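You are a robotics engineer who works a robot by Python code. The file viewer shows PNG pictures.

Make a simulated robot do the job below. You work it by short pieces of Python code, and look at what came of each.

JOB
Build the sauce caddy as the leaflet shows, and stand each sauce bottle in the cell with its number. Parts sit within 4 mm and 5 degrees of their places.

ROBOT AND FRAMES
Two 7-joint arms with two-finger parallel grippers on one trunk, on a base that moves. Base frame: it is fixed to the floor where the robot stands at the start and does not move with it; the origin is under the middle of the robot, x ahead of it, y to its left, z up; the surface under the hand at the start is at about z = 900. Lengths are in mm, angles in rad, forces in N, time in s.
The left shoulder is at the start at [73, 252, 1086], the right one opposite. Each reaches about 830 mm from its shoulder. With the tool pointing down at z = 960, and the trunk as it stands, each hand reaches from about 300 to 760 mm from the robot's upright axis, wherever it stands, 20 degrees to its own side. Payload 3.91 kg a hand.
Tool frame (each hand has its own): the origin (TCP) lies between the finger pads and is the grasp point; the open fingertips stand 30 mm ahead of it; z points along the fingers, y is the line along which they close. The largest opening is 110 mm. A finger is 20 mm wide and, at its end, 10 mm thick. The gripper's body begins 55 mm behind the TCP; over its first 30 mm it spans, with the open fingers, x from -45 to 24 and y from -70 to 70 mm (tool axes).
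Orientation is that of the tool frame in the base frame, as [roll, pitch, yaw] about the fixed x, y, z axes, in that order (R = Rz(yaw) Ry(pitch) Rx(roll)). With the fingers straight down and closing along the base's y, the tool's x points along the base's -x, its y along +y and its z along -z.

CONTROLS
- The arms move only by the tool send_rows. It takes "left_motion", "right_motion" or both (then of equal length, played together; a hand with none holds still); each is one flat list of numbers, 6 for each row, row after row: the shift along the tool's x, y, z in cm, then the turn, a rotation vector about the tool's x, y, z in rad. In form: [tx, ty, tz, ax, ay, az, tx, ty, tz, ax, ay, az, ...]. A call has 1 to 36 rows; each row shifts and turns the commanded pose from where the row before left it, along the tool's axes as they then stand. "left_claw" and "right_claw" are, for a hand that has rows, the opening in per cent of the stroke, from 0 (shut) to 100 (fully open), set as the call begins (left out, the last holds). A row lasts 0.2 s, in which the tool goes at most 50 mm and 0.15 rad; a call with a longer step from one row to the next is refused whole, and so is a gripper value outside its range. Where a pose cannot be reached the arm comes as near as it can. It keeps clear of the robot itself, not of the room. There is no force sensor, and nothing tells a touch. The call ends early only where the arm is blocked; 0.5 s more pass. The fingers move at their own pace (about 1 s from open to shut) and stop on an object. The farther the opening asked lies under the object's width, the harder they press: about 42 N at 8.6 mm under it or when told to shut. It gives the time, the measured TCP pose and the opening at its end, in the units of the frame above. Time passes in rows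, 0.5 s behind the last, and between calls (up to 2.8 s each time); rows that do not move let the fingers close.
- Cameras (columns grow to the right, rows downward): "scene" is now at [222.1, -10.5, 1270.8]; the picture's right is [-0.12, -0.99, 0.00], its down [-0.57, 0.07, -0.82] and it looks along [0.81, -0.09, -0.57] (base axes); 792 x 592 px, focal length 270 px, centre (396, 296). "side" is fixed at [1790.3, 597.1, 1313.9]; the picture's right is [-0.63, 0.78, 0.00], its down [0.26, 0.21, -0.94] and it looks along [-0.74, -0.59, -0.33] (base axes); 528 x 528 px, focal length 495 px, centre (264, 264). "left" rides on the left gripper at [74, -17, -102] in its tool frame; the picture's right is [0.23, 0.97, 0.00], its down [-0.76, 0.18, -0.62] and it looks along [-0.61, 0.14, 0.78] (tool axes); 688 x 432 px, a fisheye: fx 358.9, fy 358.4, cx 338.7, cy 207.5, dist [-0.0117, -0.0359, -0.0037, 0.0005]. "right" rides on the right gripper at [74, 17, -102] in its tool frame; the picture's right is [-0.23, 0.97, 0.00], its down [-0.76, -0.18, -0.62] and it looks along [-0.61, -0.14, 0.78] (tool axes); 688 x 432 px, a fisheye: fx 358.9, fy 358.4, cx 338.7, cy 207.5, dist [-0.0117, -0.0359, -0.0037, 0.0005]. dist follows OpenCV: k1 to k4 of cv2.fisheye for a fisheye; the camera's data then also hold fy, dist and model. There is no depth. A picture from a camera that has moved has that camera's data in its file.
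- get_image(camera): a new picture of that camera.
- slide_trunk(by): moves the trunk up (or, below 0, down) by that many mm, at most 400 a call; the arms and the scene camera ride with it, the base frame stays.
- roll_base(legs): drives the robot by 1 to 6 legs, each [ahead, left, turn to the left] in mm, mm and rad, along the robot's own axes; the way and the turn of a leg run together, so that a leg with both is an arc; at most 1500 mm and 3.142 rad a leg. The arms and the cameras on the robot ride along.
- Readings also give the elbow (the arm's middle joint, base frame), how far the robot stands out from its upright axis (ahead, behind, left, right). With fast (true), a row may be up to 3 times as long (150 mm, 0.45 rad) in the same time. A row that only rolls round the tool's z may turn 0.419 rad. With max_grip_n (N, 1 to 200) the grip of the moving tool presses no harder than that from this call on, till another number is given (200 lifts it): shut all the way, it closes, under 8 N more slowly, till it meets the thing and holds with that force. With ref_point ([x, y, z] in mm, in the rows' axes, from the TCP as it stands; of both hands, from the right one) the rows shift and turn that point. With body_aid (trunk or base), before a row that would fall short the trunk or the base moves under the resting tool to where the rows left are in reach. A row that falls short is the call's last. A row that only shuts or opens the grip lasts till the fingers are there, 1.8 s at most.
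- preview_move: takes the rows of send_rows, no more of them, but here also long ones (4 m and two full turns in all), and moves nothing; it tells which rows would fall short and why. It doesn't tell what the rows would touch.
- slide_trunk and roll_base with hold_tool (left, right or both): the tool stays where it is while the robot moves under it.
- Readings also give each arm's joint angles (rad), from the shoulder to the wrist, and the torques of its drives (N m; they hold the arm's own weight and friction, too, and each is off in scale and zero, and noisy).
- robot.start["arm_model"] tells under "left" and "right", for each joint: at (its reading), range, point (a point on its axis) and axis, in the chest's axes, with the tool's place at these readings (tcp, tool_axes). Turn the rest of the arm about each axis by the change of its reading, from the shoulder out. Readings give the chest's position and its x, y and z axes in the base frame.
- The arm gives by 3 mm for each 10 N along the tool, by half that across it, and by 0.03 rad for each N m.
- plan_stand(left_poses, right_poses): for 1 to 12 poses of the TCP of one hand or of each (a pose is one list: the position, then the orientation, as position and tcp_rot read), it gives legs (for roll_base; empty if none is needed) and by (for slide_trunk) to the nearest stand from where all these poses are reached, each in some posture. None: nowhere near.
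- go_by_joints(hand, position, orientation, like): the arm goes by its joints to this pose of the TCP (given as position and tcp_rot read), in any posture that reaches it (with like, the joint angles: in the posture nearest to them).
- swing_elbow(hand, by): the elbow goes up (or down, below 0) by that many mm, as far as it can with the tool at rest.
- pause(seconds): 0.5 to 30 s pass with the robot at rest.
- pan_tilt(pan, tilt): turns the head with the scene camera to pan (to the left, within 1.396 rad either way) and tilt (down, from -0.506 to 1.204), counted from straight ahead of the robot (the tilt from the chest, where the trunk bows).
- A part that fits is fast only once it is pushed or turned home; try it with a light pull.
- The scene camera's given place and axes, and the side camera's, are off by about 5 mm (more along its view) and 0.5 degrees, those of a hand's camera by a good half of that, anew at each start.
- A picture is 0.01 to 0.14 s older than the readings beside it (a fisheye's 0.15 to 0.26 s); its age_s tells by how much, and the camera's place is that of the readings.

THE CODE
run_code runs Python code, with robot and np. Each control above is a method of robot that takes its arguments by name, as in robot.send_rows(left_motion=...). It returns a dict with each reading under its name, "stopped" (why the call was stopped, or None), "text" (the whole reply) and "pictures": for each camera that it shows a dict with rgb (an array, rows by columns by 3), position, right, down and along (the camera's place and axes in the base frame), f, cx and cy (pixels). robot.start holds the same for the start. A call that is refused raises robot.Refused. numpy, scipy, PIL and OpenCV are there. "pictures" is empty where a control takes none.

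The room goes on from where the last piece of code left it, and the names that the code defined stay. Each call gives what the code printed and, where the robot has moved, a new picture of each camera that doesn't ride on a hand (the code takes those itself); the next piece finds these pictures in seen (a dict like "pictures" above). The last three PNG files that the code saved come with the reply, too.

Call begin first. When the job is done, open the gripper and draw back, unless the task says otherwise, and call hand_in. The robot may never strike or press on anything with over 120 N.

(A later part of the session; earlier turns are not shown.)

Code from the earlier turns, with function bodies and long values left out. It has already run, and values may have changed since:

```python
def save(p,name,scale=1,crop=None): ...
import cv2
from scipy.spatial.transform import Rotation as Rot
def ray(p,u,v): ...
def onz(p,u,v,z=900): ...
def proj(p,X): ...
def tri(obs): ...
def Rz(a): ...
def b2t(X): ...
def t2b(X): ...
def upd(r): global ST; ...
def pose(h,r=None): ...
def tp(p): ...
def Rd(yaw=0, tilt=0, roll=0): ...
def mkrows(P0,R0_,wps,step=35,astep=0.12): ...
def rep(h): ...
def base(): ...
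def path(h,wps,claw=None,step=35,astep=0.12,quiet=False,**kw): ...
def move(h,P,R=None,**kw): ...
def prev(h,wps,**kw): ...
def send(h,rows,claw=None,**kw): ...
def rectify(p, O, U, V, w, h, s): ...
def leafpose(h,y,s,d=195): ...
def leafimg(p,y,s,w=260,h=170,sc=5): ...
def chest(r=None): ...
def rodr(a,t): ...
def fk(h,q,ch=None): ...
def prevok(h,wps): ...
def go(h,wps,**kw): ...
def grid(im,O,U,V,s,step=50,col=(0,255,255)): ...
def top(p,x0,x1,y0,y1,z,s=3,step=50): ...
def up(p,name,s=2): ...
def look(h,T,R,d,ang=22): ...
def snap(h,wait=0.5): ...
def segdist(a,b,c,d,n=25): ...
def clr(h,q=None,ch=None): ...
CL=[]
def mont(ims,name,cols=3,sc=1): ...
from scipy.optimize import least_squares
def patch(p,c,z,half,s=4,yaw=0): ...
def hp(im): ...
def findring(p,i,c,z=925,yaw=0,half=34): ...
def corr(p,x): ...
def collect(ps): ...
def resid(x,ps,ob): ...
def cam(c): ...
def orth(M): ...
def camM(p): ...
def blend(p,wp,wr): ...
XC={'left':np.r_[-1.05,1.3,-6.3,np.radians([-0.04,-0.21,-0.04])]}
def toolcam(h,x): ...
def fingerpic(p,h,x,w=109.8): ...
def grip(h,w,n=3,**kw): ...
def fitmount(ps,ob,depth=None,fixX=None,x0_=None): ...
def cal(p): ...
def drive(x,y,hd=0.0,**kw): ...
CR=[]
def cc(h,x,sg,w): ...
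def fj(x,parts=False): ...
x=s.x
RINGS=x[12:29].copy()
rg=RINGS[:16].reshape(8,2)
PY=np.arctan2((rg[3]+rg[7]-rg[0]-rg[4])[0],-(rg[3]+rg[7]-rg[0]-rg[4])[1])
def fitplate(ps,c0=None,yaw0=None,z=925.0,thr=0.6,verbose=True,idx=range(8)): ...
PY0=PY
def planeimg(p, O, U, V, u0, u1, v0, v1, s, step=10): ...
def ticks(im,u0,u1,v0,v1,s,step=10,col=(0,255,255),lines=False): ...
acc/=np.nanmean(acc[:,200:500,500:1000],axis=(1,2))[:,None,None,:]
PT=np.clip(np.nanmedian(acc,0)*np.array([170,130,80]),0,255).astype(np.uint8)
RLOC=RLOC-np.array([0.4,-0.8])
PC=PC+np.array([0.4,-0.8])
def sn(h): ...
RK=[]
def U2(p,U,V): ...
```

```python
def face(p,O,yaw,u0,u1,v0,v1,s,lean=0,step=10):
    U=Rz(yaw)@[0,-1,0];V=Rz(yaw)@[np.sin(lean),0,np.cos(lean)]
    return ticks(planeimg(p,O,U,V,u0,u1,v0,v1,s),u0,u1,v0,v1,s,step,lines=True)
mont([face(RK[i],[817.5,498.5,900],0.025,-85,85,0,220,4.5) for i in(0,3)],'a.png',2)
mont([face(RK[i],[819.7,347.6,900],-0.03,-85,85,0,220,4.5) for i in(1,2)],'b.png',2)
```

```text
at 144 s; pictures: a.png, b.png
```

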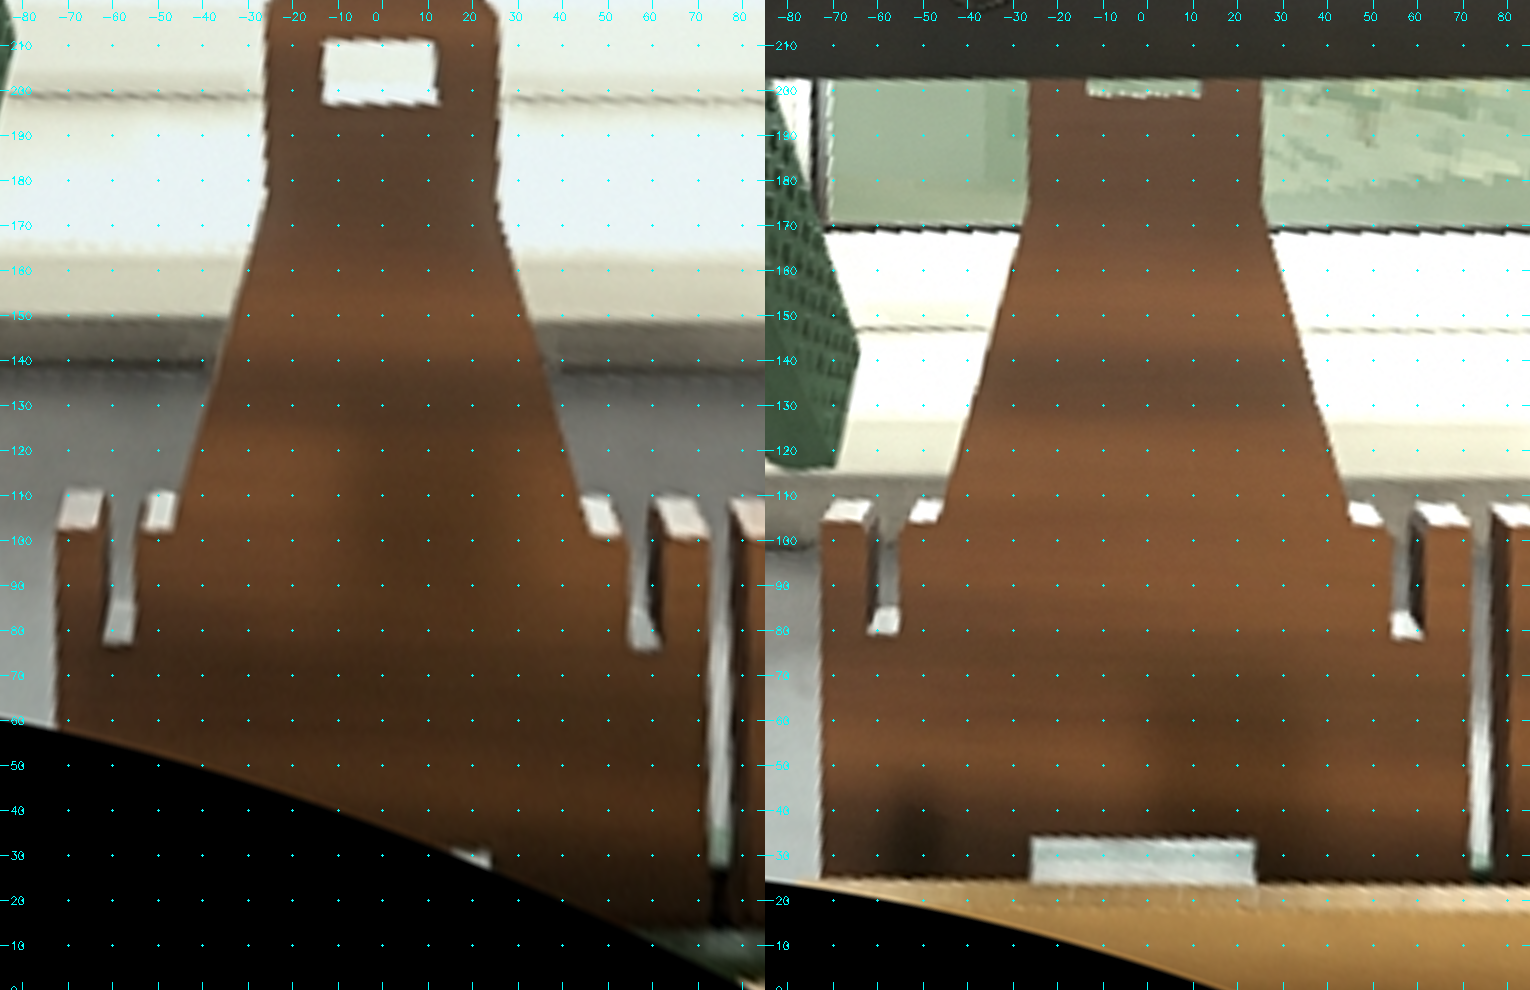

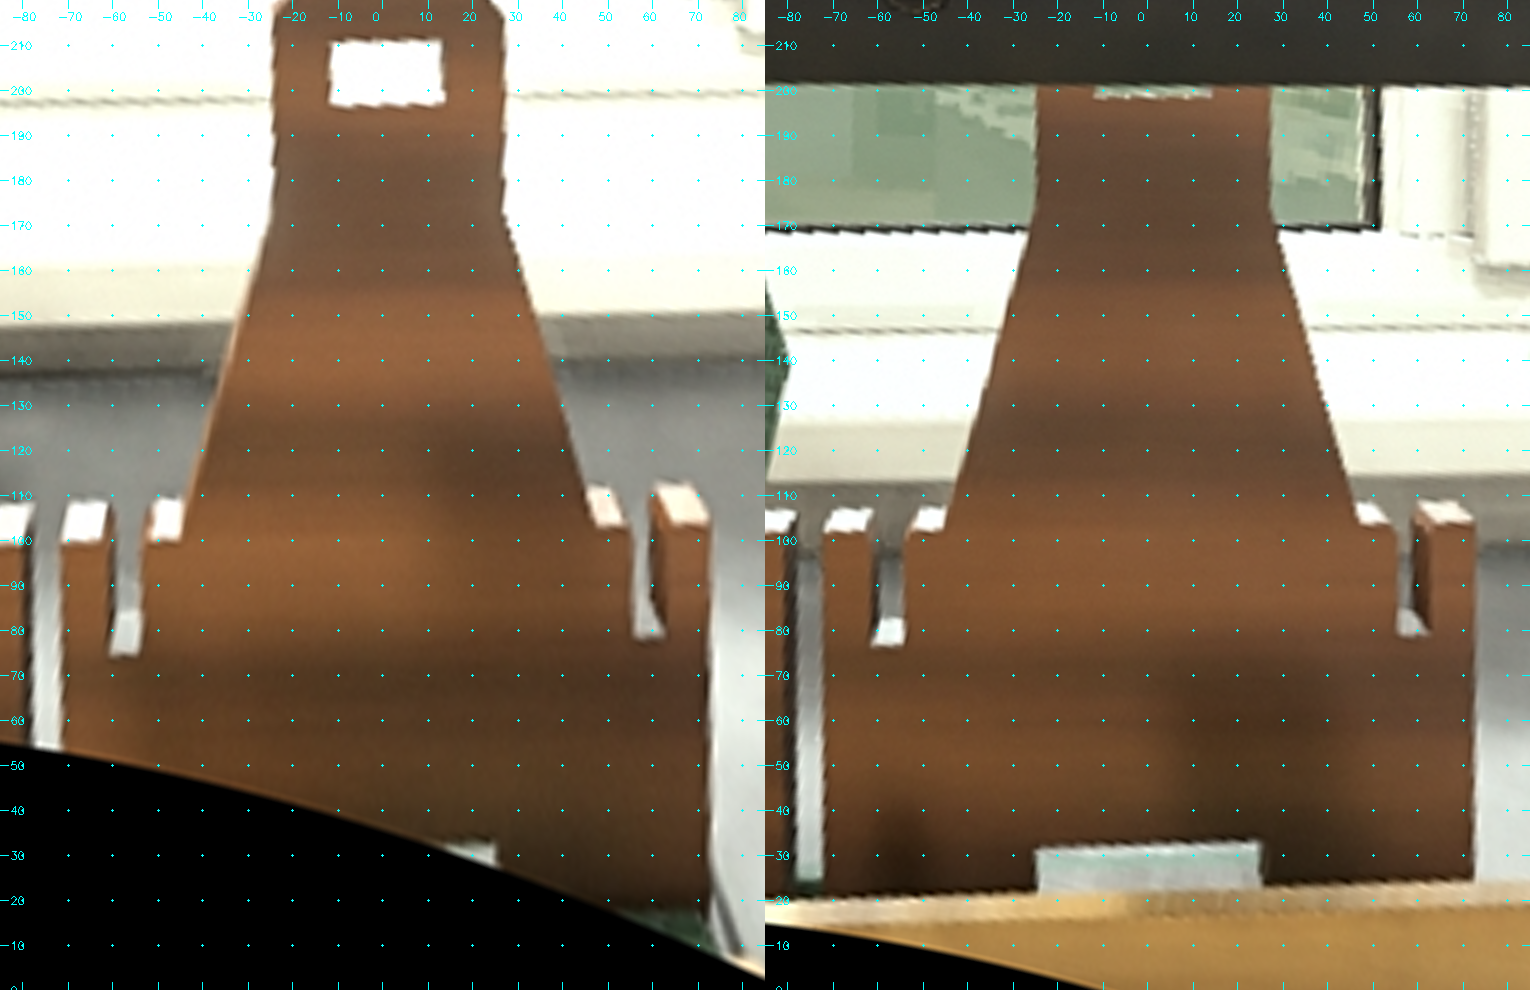

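```python
for P,R in[([700,430,1200],Rd(0,10)),([760,430,1200],Rd(0,0)),([780,480,1220],Rd(-90,0)),([690,470,1130],Rd(-90,0)),([630,430,1110],Rd(-45,0)),([600,430,1080],Rd(0,10)),([560,440,1040],Rd(0,20)),([520,420,1010],Rd(0,25))]:
    if prevok('right',[(P,R)]):
        path('right',[(P,R)]); RK.append(sn('right'))
mont([p['rgb'][::-1,::-1] for p in RK[4:]],'a.png',2)
```

```text
right P [ 697.9  431.6 1200.6] rot(xyz vs down) [ 0.1 -9.9 -0.1] w 109.8 q [2.328, 1.361, -1.887, 1.847, -1.447, 1.662, -2.665] elb [ 393.  320. 1305.]
right P [ 762.3  428.4 1201.4] rot(xyz vs down) [-0.1 -0.2 -0.1] w 109.8 q [2.22, 1.089, -1.899, 1.457, -1.358, 1.726, -2.798] elb [ 464.  356. 1336.]
right P [ 778.2  479.5 1218.7] rot(xyz vs down) [ -0.1   0.  -89.9] w 109.8 q [2.311, 0.958, -2.016, 1.449, -1.248, 1.677, -1.145] elb [ 488.  379. 1366.]
right P [ 690.8  470.1 1129.7] rot(xyz vs down) [ -0.1   0.  -89.9] w 109.8 q [2.279, 1.274, -2.054, 1.894, -1.398, 1.585, -0.995] elb [ 418.  326. 1310.]
right P [ 628.6  431.  1109.9] rot(xyz vs down) [  0.3  -0.2 -45.1] w 109.8 q [2.255, 1.532, -1.991, 2.053, -1.496, 1.665, -1.838] elb [ 348.  304. 1265.]
right P [ 599.8  430.8 1079.7] rot(xyz vs down) [-0.  -9.9  0.1] w 109.8 q [2.234, 1.747, -1.977, 2.251, -1.663, 1.548, -2.63] elb [ 286.  304. 1228.]
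right P [ 558.9  439.  1043.8] rot(xyz vs down) [ -0.2 -19.9  -0.1] w 109.8 q [2.299, 2.03, -2.149, 2.443, -1.915, 1.433, -2.674] elb [ 211.  328. 1173.]
right P [ 522.4  419.4 1007. ] rot(xyz vs down) [  0.  -24.9   0.4] w 109.8 q [2.042, 2.22, -2.082, 2.471, -2.014, 1.169, -2.826] elb [ 141.  358. 1183.]
at 164 s; pictures: scene, side, a.png
```

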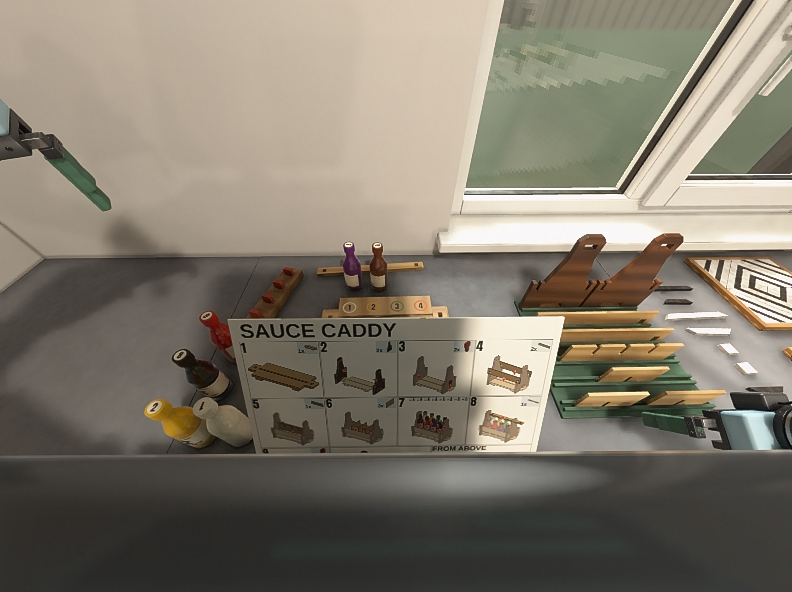

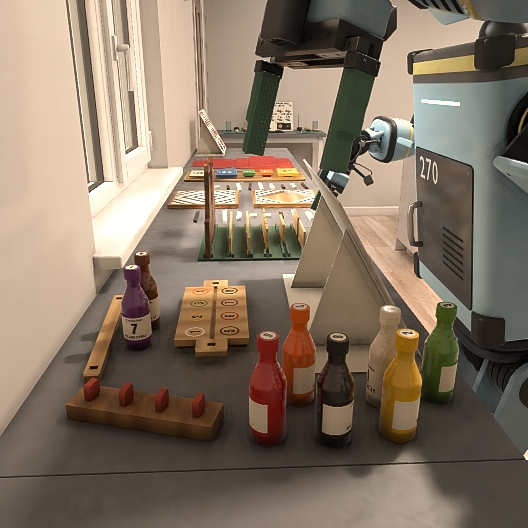

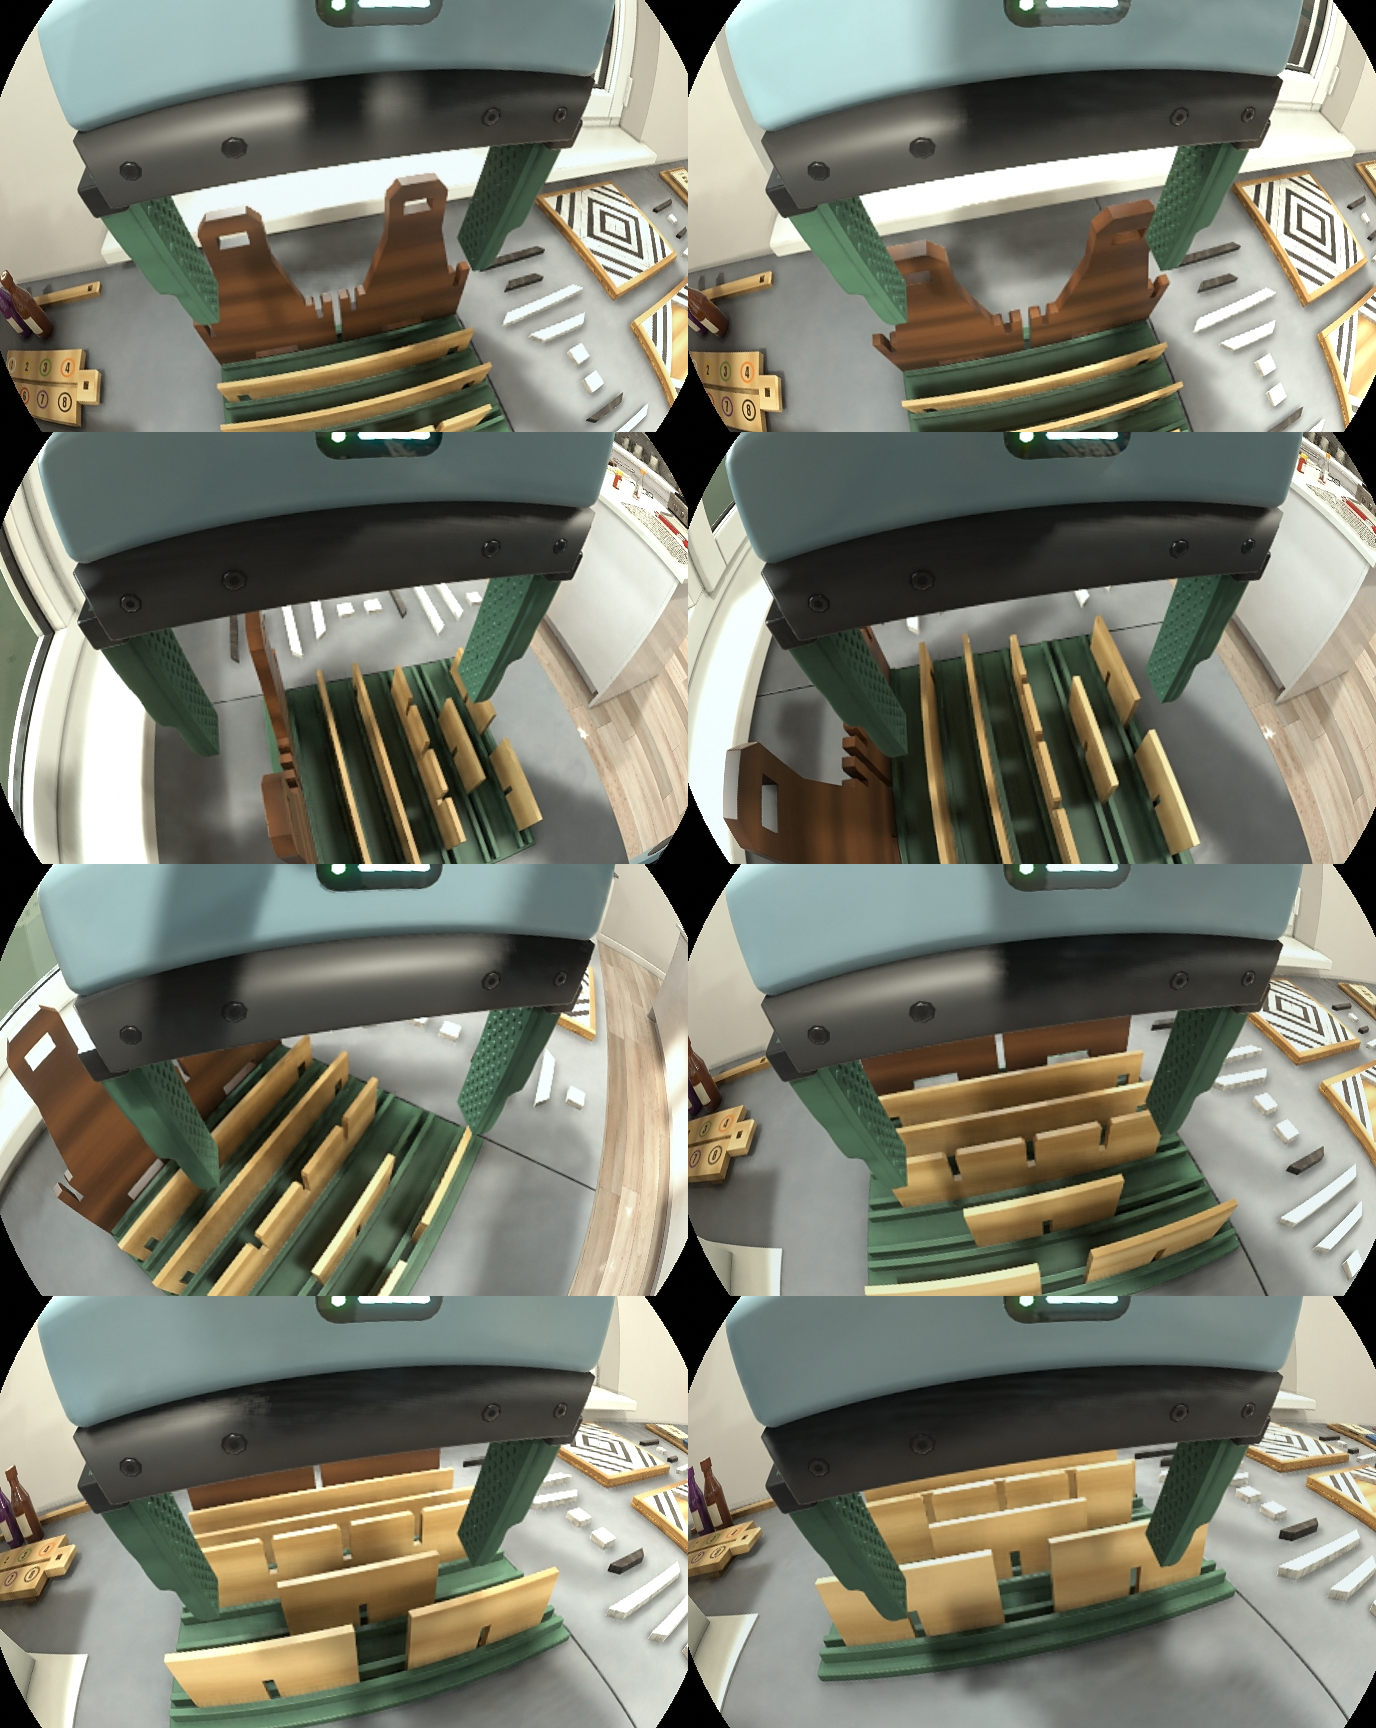

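```python
def rowimg(i,x,s=4.5): return face(RK[i],[x,424,900],0,-165,165,0,80,s)
mont([rowimg(9,767),rowimg(4,767),rowimg(9,719),rowimg(10,719)],'a.png',1)
mont([rowimg(9,671),rowimg(10,671),rowimg(9,623),rowimg(10,623)],'b.png',1)
mont([rowimg(10,575),rowimg(11,575),rowimg(11,623)],'c.png',1)
```

```text
at 164 s; pictures: a.png, b.png, c.png
```

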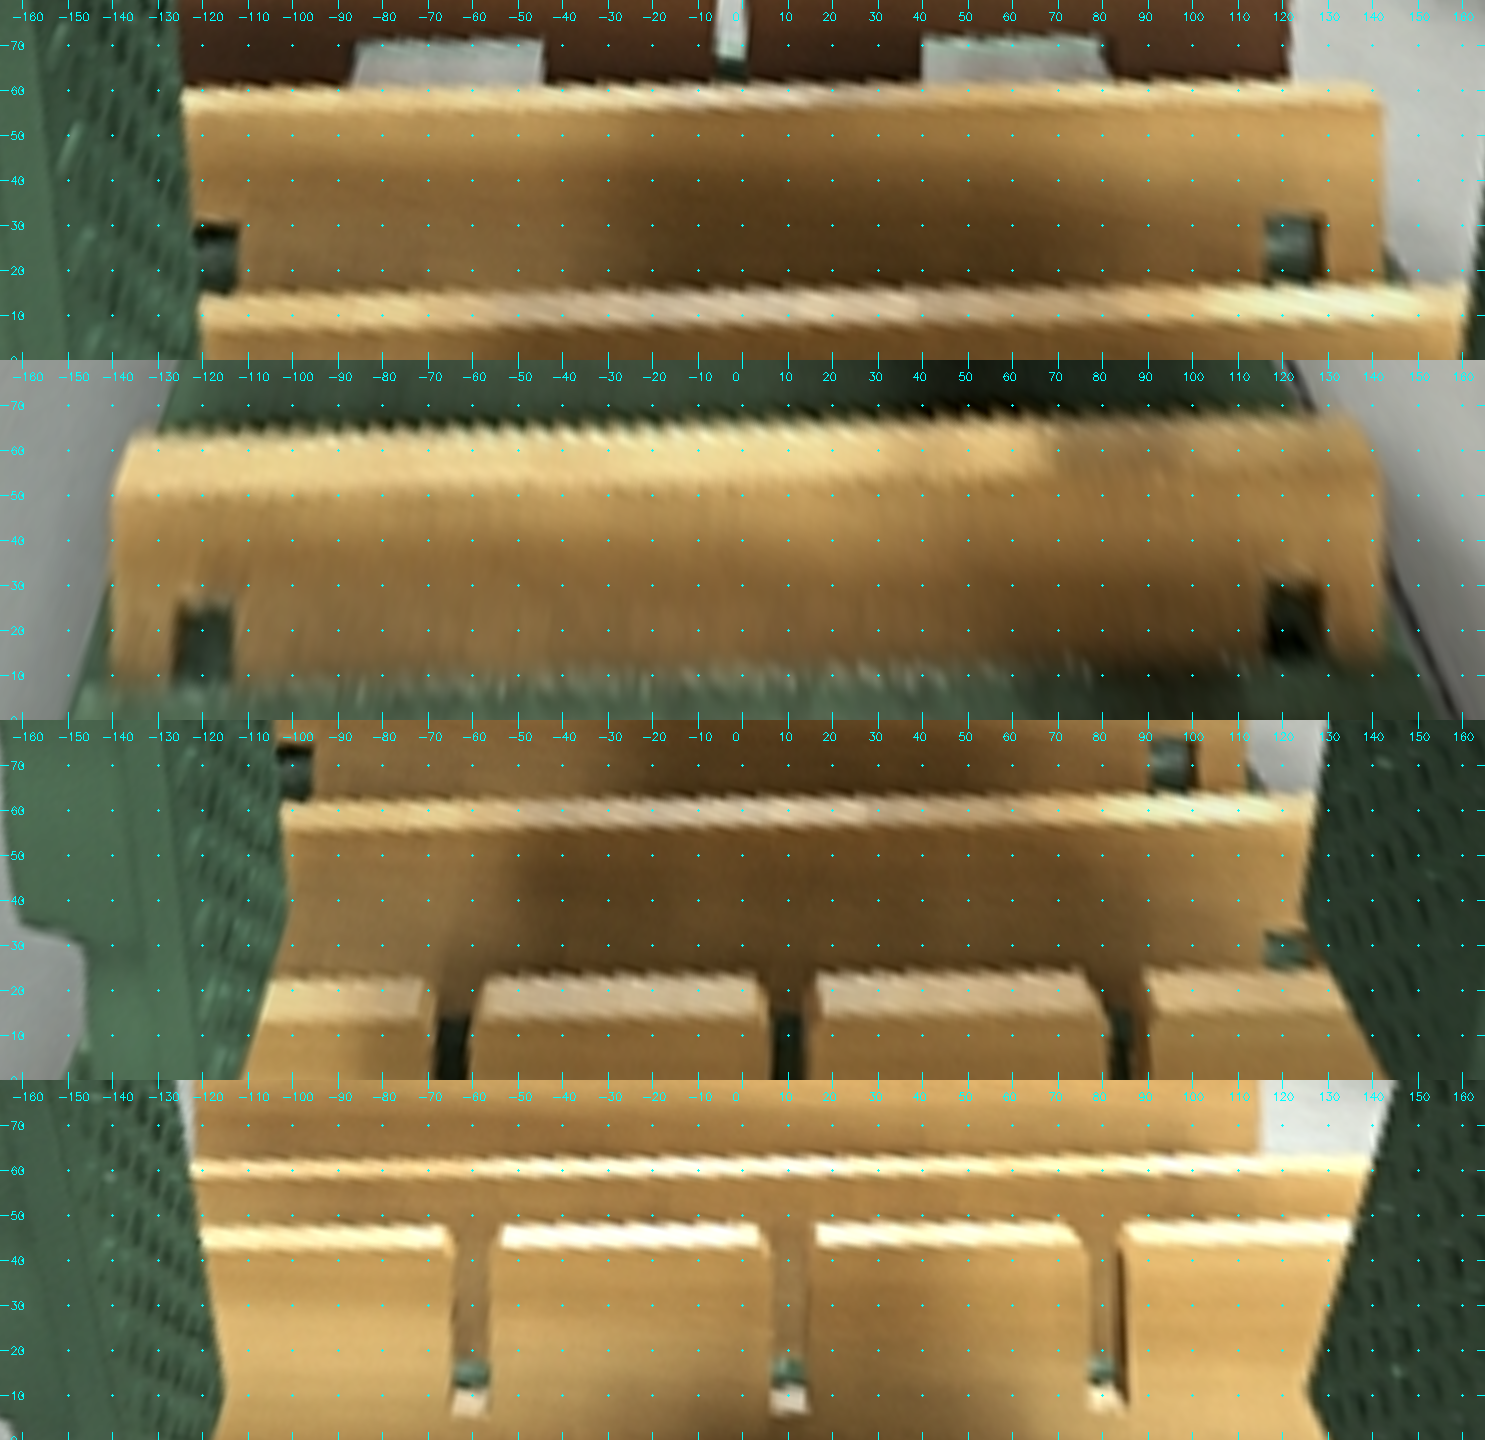

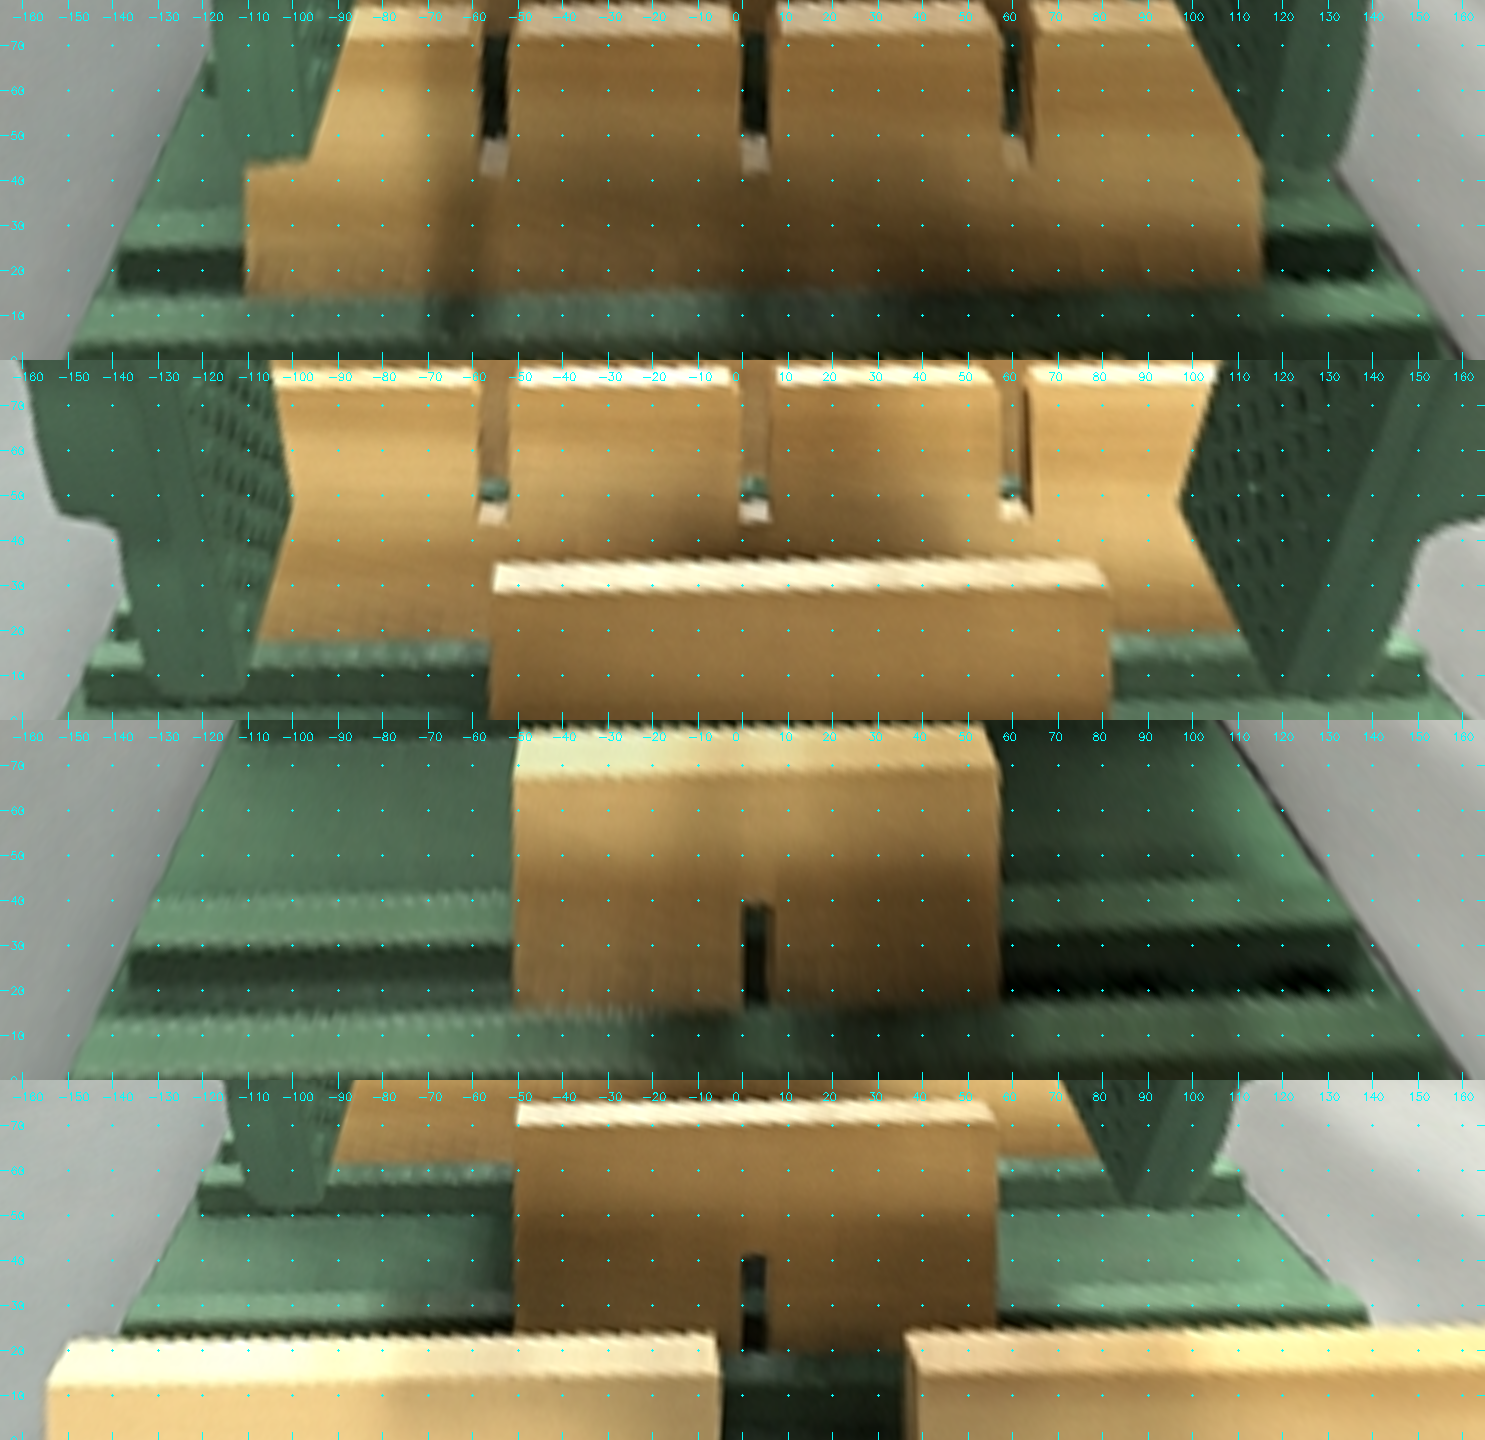

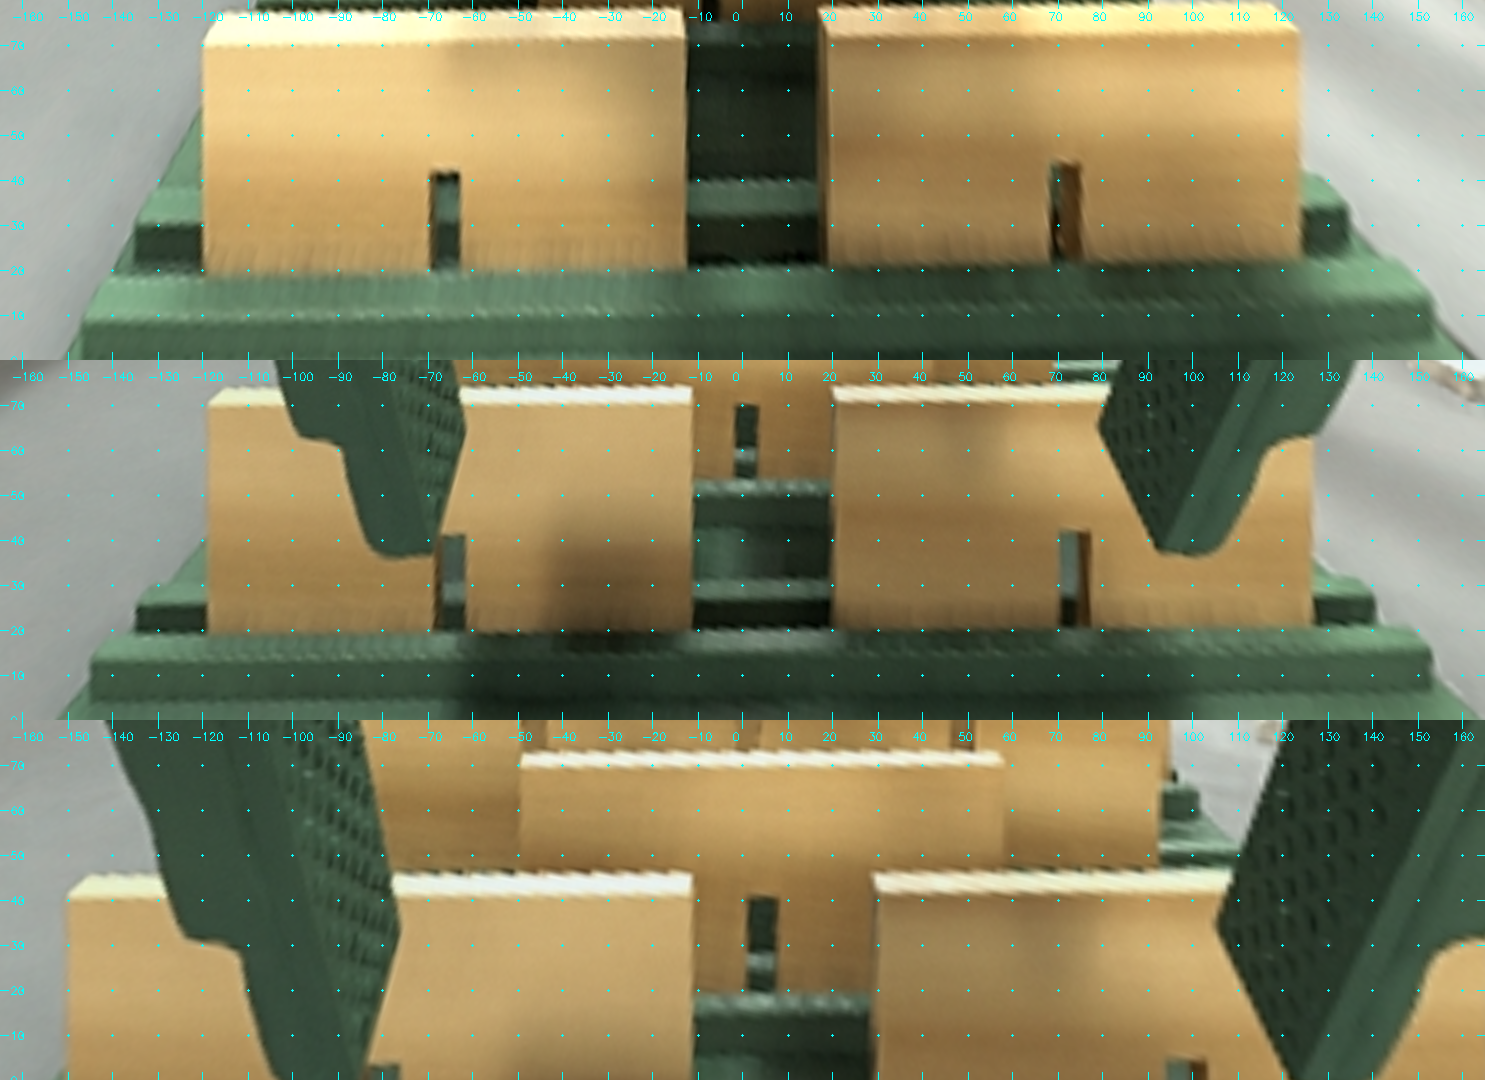

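```python
from scipy.ndimage import map_coordinates
def sym(half):  # right half from bottom to top -> closed CCW loop
    return np.array(half+[(-a,b) for a,b in half[::-1]],float)
def rect(u0,u1,v0,v1): return np.array([(u0,v0),(u0,v1),(u1,v1),(u1,v0)],float) # CW = hole
SH={'end':dict(W=72,hs=96,nu=58.4,nw=7,nd=25,su=46,kv=165,kw=26,H=220,c=10,h0=189,h1=203,hw=12.7,m0=12,m1=26,mw=25.7,t=12),
    'rail':dict(L=140,H=50,nu=119.5,nw=13,nd=25,t=6),
    'long':dict(L=112,H=67,nu=58.4,nw=7,nd=29,t=6),
    'cross':dict(L=53,H=63,nw=7,nd=34,t=6),
    'handle':dict(L=150,W=12,hu=131,hl=10,hw=13,t=12),
    'plate':dict(L=113.5,W=61.5,T=151,tw=25.2,hu=131.1,hl=10.2,hw=13,c=2.5,t=12),
    'wedge':dict(w0=5.5,w1=6,h1=20,W=12,H=40,t=8)}
def loops(kind,s):
    g=type('o',(),s)
    if kind=='end':
        a=g.nu+g.nw/2;b=g.nu-g.nw/2
        return [sym([(g.W,0),(g.W,g.hs),(a+1.5,g.hs),(a,g.hs-3),(a,g.hs-g.nd),(b,g.hs-g.nd),(b,g.hs-3),(b-1.5,g.hs),(g.su,g.hs),(g.kw,g.kv),(g.kw,g.H-g.c),(g.kw-g.c,g.H)]),rect(-g.hw,g.hw,g.h0,g.h1),rect(-g.mw,g.mw,g.m0,g.m1)]
    if kind=='rail':
        a=g.nu+g.nw/2;b=g.nu-g.nw/2
        return [sym([(b,0),(b,g.nd),(a,g.nd),(a,0),(g.L,0),(g.L,g.H)])]
    if kind=='long':
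        a=g.nu+g.nw/2;b=g.nu-g.nw/2;c=g.nw/2
        return [sym([(g.L,0),(g.L,g.H),(a+1.5,g.H),(a,g.H-3),(a,g.H-g.nd),(b,g.H-g.nd),(b,g.H-3),(b-1.5,g.H),(c+1.5,g.H),(c,g.H-3),(c,g.H-g.nd)])]
    if kind=='cross':
        return [sym([(g.nw/2,g.nd),(g.nw/2,0),(g.L,0),(g.L,g.H)])]
    if kind=='handle':
        return [sym([(g.L,-g.W),(g.L,g.W)])]+[rect(k*g.hu-g.hl/2,k*g.hu+g.hl/2,-g.hw/2,g.hw/2) for k in(1,-1)]
    if kind=='plate':
        return [sym([(g.L,-g.W),(g.L,-g.tw),(g.T-g.c,-g.tw),(g.T,-g.tw+g.c),(g.T,g.tw-g.c),(g.T-g.c,g.tw),(g.L,g.tw),(g.L,g.W)])]+[rect(k*g.hu-g.hl/2,k*g.hu+g.hl/2,-g.hw/2,g.hw/2) for k in(1,-1)]
    if kind=='wedge':
        return [sym([(g.w0,0),(g.w1,g.h1),(g.W,g.h1),(g.W,g.H)])]
    if kind=='box': return [sym([(g.L,0),(g.L,g.H)])]
def upright(yaw): # local u,v,n ; yaw=0: u=-y, v=+z, n=-x (toward the robot)
    return Rz(np.radians(yaw))@np.array([[0,-1,0],[0,0,1],[-1,0,0.]]).T
def flat(yaw): return Rz(np.radians(yaw))@np.array([[0,-1,0],[1,0,0],[0,0,1.]]).T
def part(kind,P,R,s=None,hand=None): return dict(kind=kind,P=np.array(P,float),R=np.array(R,float),s=s if s is not None else SH[kind],hand=hand)
def wpose(pt,p=None):
    if pt.get('hand'):
        Pt,Rt=p['tools'][pt['hand']]; return Pt+Rt@pt['P'],Rt@pt['R']
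    return pt['P'],pt['R']
def inpoly(X,ls):
    ins=np.zeros(len(X),bool)
    for L in ls:
        A=L;B=np.roll(L,-1,0)
        c=((A[None,:,1]>X[:,1:2])!=(B[None,:,1]>X[:,1:2]))&(X[:,0:1]<(B[:,0]-A[:,0])[None]*(X[:,1:2]-A[None,:,1])/((B[:,1]-A[:,1])[None]+1e-12)+A[None,:,0])
        ins^=(c.sum(1)%2==1)
    return ins
def occl(o,X,pt,p,eps=0.6):
    P,R=wpose(pt,p);ls=loops(pt['kind'],pt['s']);t=pt['s']['t']/2-0.15
    ol=R.T@(o-P);Xl=(X-P)@R;d=Xl-ol;Ln=np.linalg.norm(d,axis=1)
    al=np.vstack(ls);lo=np.r_[al.min(0),-t];hi=np.r_[al.max(0),t]
    with np.errstate(divide='ignore',invalid='ignore'):
        t1=(lo-ol)/d;t2=(hi-ol)/d
    a=np.maximum(np.nanmax(np.minimum(t1,t2),1),0);b=np.minimum(np.nanmin(np.maximum(t1,t2),1),1-eps/Ln)
    out=np.zeros(len(X),bool);m=np.where(b>a)[0]
    for f in np.linspace(0,1,7):
        if len(m): out[m]|=inpoly((ol+d[m]*(a[m]+f*(b[m]-a[m]))[:,None])[:,:2],ls)
    return out
def gripboxes(h,w):
    B=[]
    def bx(x0,x1,y0,y1,z0,z1): B.append(part('box',[(x0+x1)/2,y0,(z0+z1)/2],np.eye(3),dict(L=(x1-x0)/2,H=y1-y0,t=z1-z0),h))
    for sg in(1,-1):
        a,b=sorted([sg*(w/2+0.5),sg*(w/2+12.5)]);bx(-11,11,a,b,0,29.5)
        a,b=sorted([sg*(w/2+0.5),sg*(w/2+19)]);bx(-11.5,11.5,a,b,-55,10)
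    bx(-45,26,-75,75,-140,-52)
    return B
def samples(pt,ds=2.5):
    S=[];ls=loops(pt['kind'],pt['s'])
    for li,L in enumerate(ls):
        n=len(L)
        for i in range(n):
            ln=np.linalg.norm(L[(i+1)%n]-L[i])
            if ln>=4.5:
                k=max(1,int((ln-3)/ds))
                for f in (1.5+(np.arange(k)+.5)/k*(ln-3))/ln:
                    for sd in(1,-1): S.append((li,i,f,sd,0))
            a=L[i]-L[i-1];b=L[(i+1)%n]-L[i]
            if abs(a[0]*b[1]-a[1]*b[0])/np.linalg.norm(a)/np.linalg.norm(b)>0.6:
                for sd in ((-.4,0.4) if pt['s']['t']>9 else (0,)): S.append((li,i,0,sd,1))
    return np.array(S)
def spts(pt,S):
    ls=loops(pt['kind'],pt['s']);off=np.cumsum([0]+[len(L) for L in ls])
    A=np.vstack(ls);B=np.vstack([np.roll(L,-1,0) for L in ls]);ix=(off[S[:,0].astype(int)]+S[:,1]).astype(int)
    X=np.c_[A[ix]+(B[ix]-A[ix])*S[:,2:3],S[:,3]*pt['s']['t']/2]
    T=np.c_[B[ix]-A[ix],np.zeros(len(S))];T/=np.linalg.norm(T,axis=1)[:,None];T[S[:,4]==1]=[0,0,1]
    return X,T
def settools(p):
    p['tools']={h:pose(h,p['ST']) for h in('left','right')} if 'ST' in p else {}
    h=p.get('name')
    if h in('left','right'):
        tc=toolcam(h,XC[h]);Rt=camM(p)@camM(tc).T;p['tools'][h]=(p['position']-Rt@tc['position'],Rt)
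    return p
def visible(p,X,others,zmin=None):
    if 'tools' not in p: settools(p)
    uv=np.atleast_2d(proj(p,X));H,W=p['rgb'].shape[:2]
    ok=(uv[:,0]>5)&(uv[:,0]<W-6)&(uv[:,1]>5)&(uv[:,1]<H-6)&((X-p['position'])@p['along']>10)
    if p.get('model')=='fisheye': ok&=np.hypot(uv[:,0]-p['cx'],uv[:,1]-p['cy'])<335
    if zmin is not None: ok&=X[:,2]>zmin
    gb=[b for h in p['tools'] for b in gripboxes(h,p['ST'][h+'_width'])] if 'ST' in p else []
    for o in list(others)+gb:
        m=np.where(ok)[0]
        if len(m): ok[m]&=~occl(p['position'],X[m],o,p)
    return ok,uv
def edges(p,pt,others,N,zmin=None,thr=5):
    if 'tools' not in p: settools(p)
    S=samples(pt);Xl,Tl=spts(pt,S);P,R=wpose(pt,p);X=Xl@R.T+P
    ok,uv=visible(p,X,[pt]+[o for o in others if o is not pt],zmin)
    if pt.get('sel'): ok&=pt['sel'](Xl)
    if ok.sum()<2: return None
    S=S[ok];uv=uv[ok];tg=np.atleast_2d(proj(p,X[ok]+0.5*Tl[ok]@R.T))-uv;ln=np.linalg.norm(tg,axis=1);tg/=ln[:,None]+1e-9;nr=np.c_[-tg[:,1],tg[:,0]]
    if 'g' not in p: p['g']=cv2.GaussianBlur(np.sqrt(p['rgb'].astype(np.float32)*255),(0,0),0.6)
    k=np.arange(-N-1,N+1.01,0.25);prof=0
    for a in(-1.2,0,1.2):
        Q=uv[:,None]+nr[:,None]*k[None,:,None]+tg[:,None]*a
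        prof=prof+np.stack([map_coordinates(p['g'][...,c],[Q[...,1],Q[...,0]],order=1) for c in range(3)],-1)/3
    G=np.linalg.norm(prof[:,4:]-prof[:,:-4],axis=2);kk=k[2:-2]
    pk=(G[:,1:-1]>=G[:,:-2])&(G[:,1:-1]>G[:,2:])
    sc=np.sqrt(G[:,1:-1])*pk*np.exp(-0.5*(kk[1:-1]/(0.7*N))**2);j=sc.argmax(1)+1;i=np.arange(len(j))
    d=kk[j]+0.25*0.5*(G[i,j-1]-G[i,j+1])/(G[i,j-1]-2*G[i,j]+G[i,j+1]-1e-9)
    good=(sc.max(1)>0)&(G[i,j]>thr)&(ln>0.08)
    if good.sum()<2: return None
    return S[good],(uv+nr*d[:,None])[good],nr[good],np.minimum(1,G[i,j]/25)[good]**0.5
def fit(ps,parts,free,shape=(),others=(),Ns=(5,3,2,2),zmin=None,camsig=None,prior=(10,0.1),verbose=True):
    # free: per part string over 'uvnabc' (shift along / turn about local axes); shape: list of (kind,key)
    allp=list(parts)+list(others)
    for N in Ns:
        E=[(k,j,edges(p,pt,allp,N,zmin)) for k,p in enumerate(ps) for j,pt in enumerate(parts)];E=[e for e in E if e[2] is not None]
        ix=[[ 'uvnabc'.index(c) for c in f] for f in free];n1=sum(map(len,ix));n2=n1+len(shape);nc=6*len(ps) if camsig else 0
        s0=[SH[a][b] for a,b in shape]
        def unpack(x):
            sh={a:dict(SH[a]) for a,_ in shape}
            for (a,b),v0,v in zip(shape,s0,x[n1:n2]): sh[a][b]=v0+v
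            out=[];i=0
            for pt,ii in zip(parts,ix):
                d=np.zeros(6);d[ii]=x[i:i+len(ii)];i+=len(ii)
                q=dict(pt);q['P']=pt['P']+pt['R']@d[:3];q['R']=pt['R']@Rot.from_rotvec(d[3:]/100).as_matrix();q['s']=sh.get(pt['kind'],pt['s']);out.append(q)
            return out,sh
        pw=np.array([1/prior[0] if c<3 else 1/(100*prior[1]) for ii in ix for c in ii]+[1/3]*len(shape)+([1/camsig[0]]*3+[1/(300*camsig[1])]*3)*len(ps)*(1 if camsig else 0) if camsig else [1/prior[0] if c<3 else 1/(100*prior[1]) for ii in ix for c in ii]+[1/3]*len(shape))
        def f(x):
            qs,_=unpack(x);r=[]
            cs=[corr(p,x[n2+6*k:n2+6*k+6]*[1,1,1,1/300,1/300,1/300]) for k,p in enumerate(ps)] if camsig else ps
            for k,j,(S,uv,nr,w) in E:
                Xl,_=spts(qs[j],S);P,R=wpose(qs[j],ps[k])
                c=ps[k] if qs[j].get('hand')==ps[k].get('name') else cs[k]
                r.append(((np.atleast_2d(proj(c,Xl@R.T+P))-uv)*nr).sum(1)*w)
            return np.concatenate(r)
        x=np.zeros(n2+nc);r0=f(x)
        J=np.stack([(f(x+0.01*np.eye(len(x))[i])-r0)/0.01 for i in range(len(x))],1)
        c=max(0.35,N/5)
        for it in range(15):
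            r=r0+J@x;w=1/(1+(r/c)**2)/0.5**2/4
            A=J.T@(J*w[:,None])+np.diag(pw**2);x=-np.linalg.solve(A,J.T@(w*r0))
        qs,sh=unpack(x)
        for pt,q in zip(parts,qs): pt['P']=q['P'];pt['R']=q['R']
        for a in sh: SH[a].update({k:round(float(v),2) for k,v in sh[a].items()})
        if camsig: 
            dc=[x[n2+6*k:n2+6*k+6]*[1,1,1,1/300,1/300,1/300] for k in range(len(ps))]
    sd=np.sqrt(np.diag(np.linalg.inv(A)))
    if verbose: print('fit n',len(r),'med|r|',np.median(abs(r)).round(2),'inl',(abs(r)<0.7).mean().round(2),'sd',sd[:n2].round(2))
    return dc if camsig else sd
def draw(p,parts,others=(),s=2,crop=None,zmin=None,flip=None):
    if 'tools' not in p: settools(p)
    im=cv2.resize(p['rgb'],None,fx=s,fy=s,interpolation=cv2.INTER_CUBIC);alluv=[]
    for pt in parts:
        S=samples(pt,2.0);Xl,_=spts(pt,S);P,R=wpose(pt,p);ok,uv=visible(p,Xl@R.T+P,list(parts)+list(others),zmin);alluv.append(uv[ok])
        for u in uv[ok]: cv2.circle(im,tuple(np.round((u+.5)*s-.5).astype(int)),1 if s>2 else 0,(0,255,255) if not pt.get('hand') else (255,0,255),-1)
    if crop: im=im[crop[1]*s:crop[3]*s,crop[0]*s:crop[2]*s]
    if flip is None: flip=p.get('model')=='fisheye'
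    return np.ascontiguousarray(im[::-1,::-1]) if flip else im
def show(pt,ref=upright):
    R=pt['R'];u=R[:,0];yaw=np.degrees(np.arctan2(u[0],-u[1]))
    print(pt['kind'],'P',pt['P'].round(2),'yaw %.2f'%yaw,'u_z(deg) %.2f'%np.degrees(np.arcsin(u[2])),'lean %.2f'%np.degrees(np.arcsin(R[2,2] if pt['kind'] not in('plate','handle') else R[2,1])))
W={'endA':part('end',[820,498,908],upright(0)),'endB':part('end',[821,347.5,908],upright(0)),
   'railA':part('rail',[769,423,908],upright(0.3)),'railB':part('rail',[720,423,908],upright(0.3)),'long':part('long',[671,422,908],upright(0.3)),
   'c1':part('cross',[622,421,908],upright(0.3)),'c2':part('cross',[575,490,908],upright(0.3)),'c3':part('cross',[576,352,908],upright(0.3))}
mont([draw(RK[i],list(W.values()),zmin=920,crop=(0,0,688,290)) for i in(4,7,9)],'a.png',1)
```

```text
at 164 s; pictures: a.png
```

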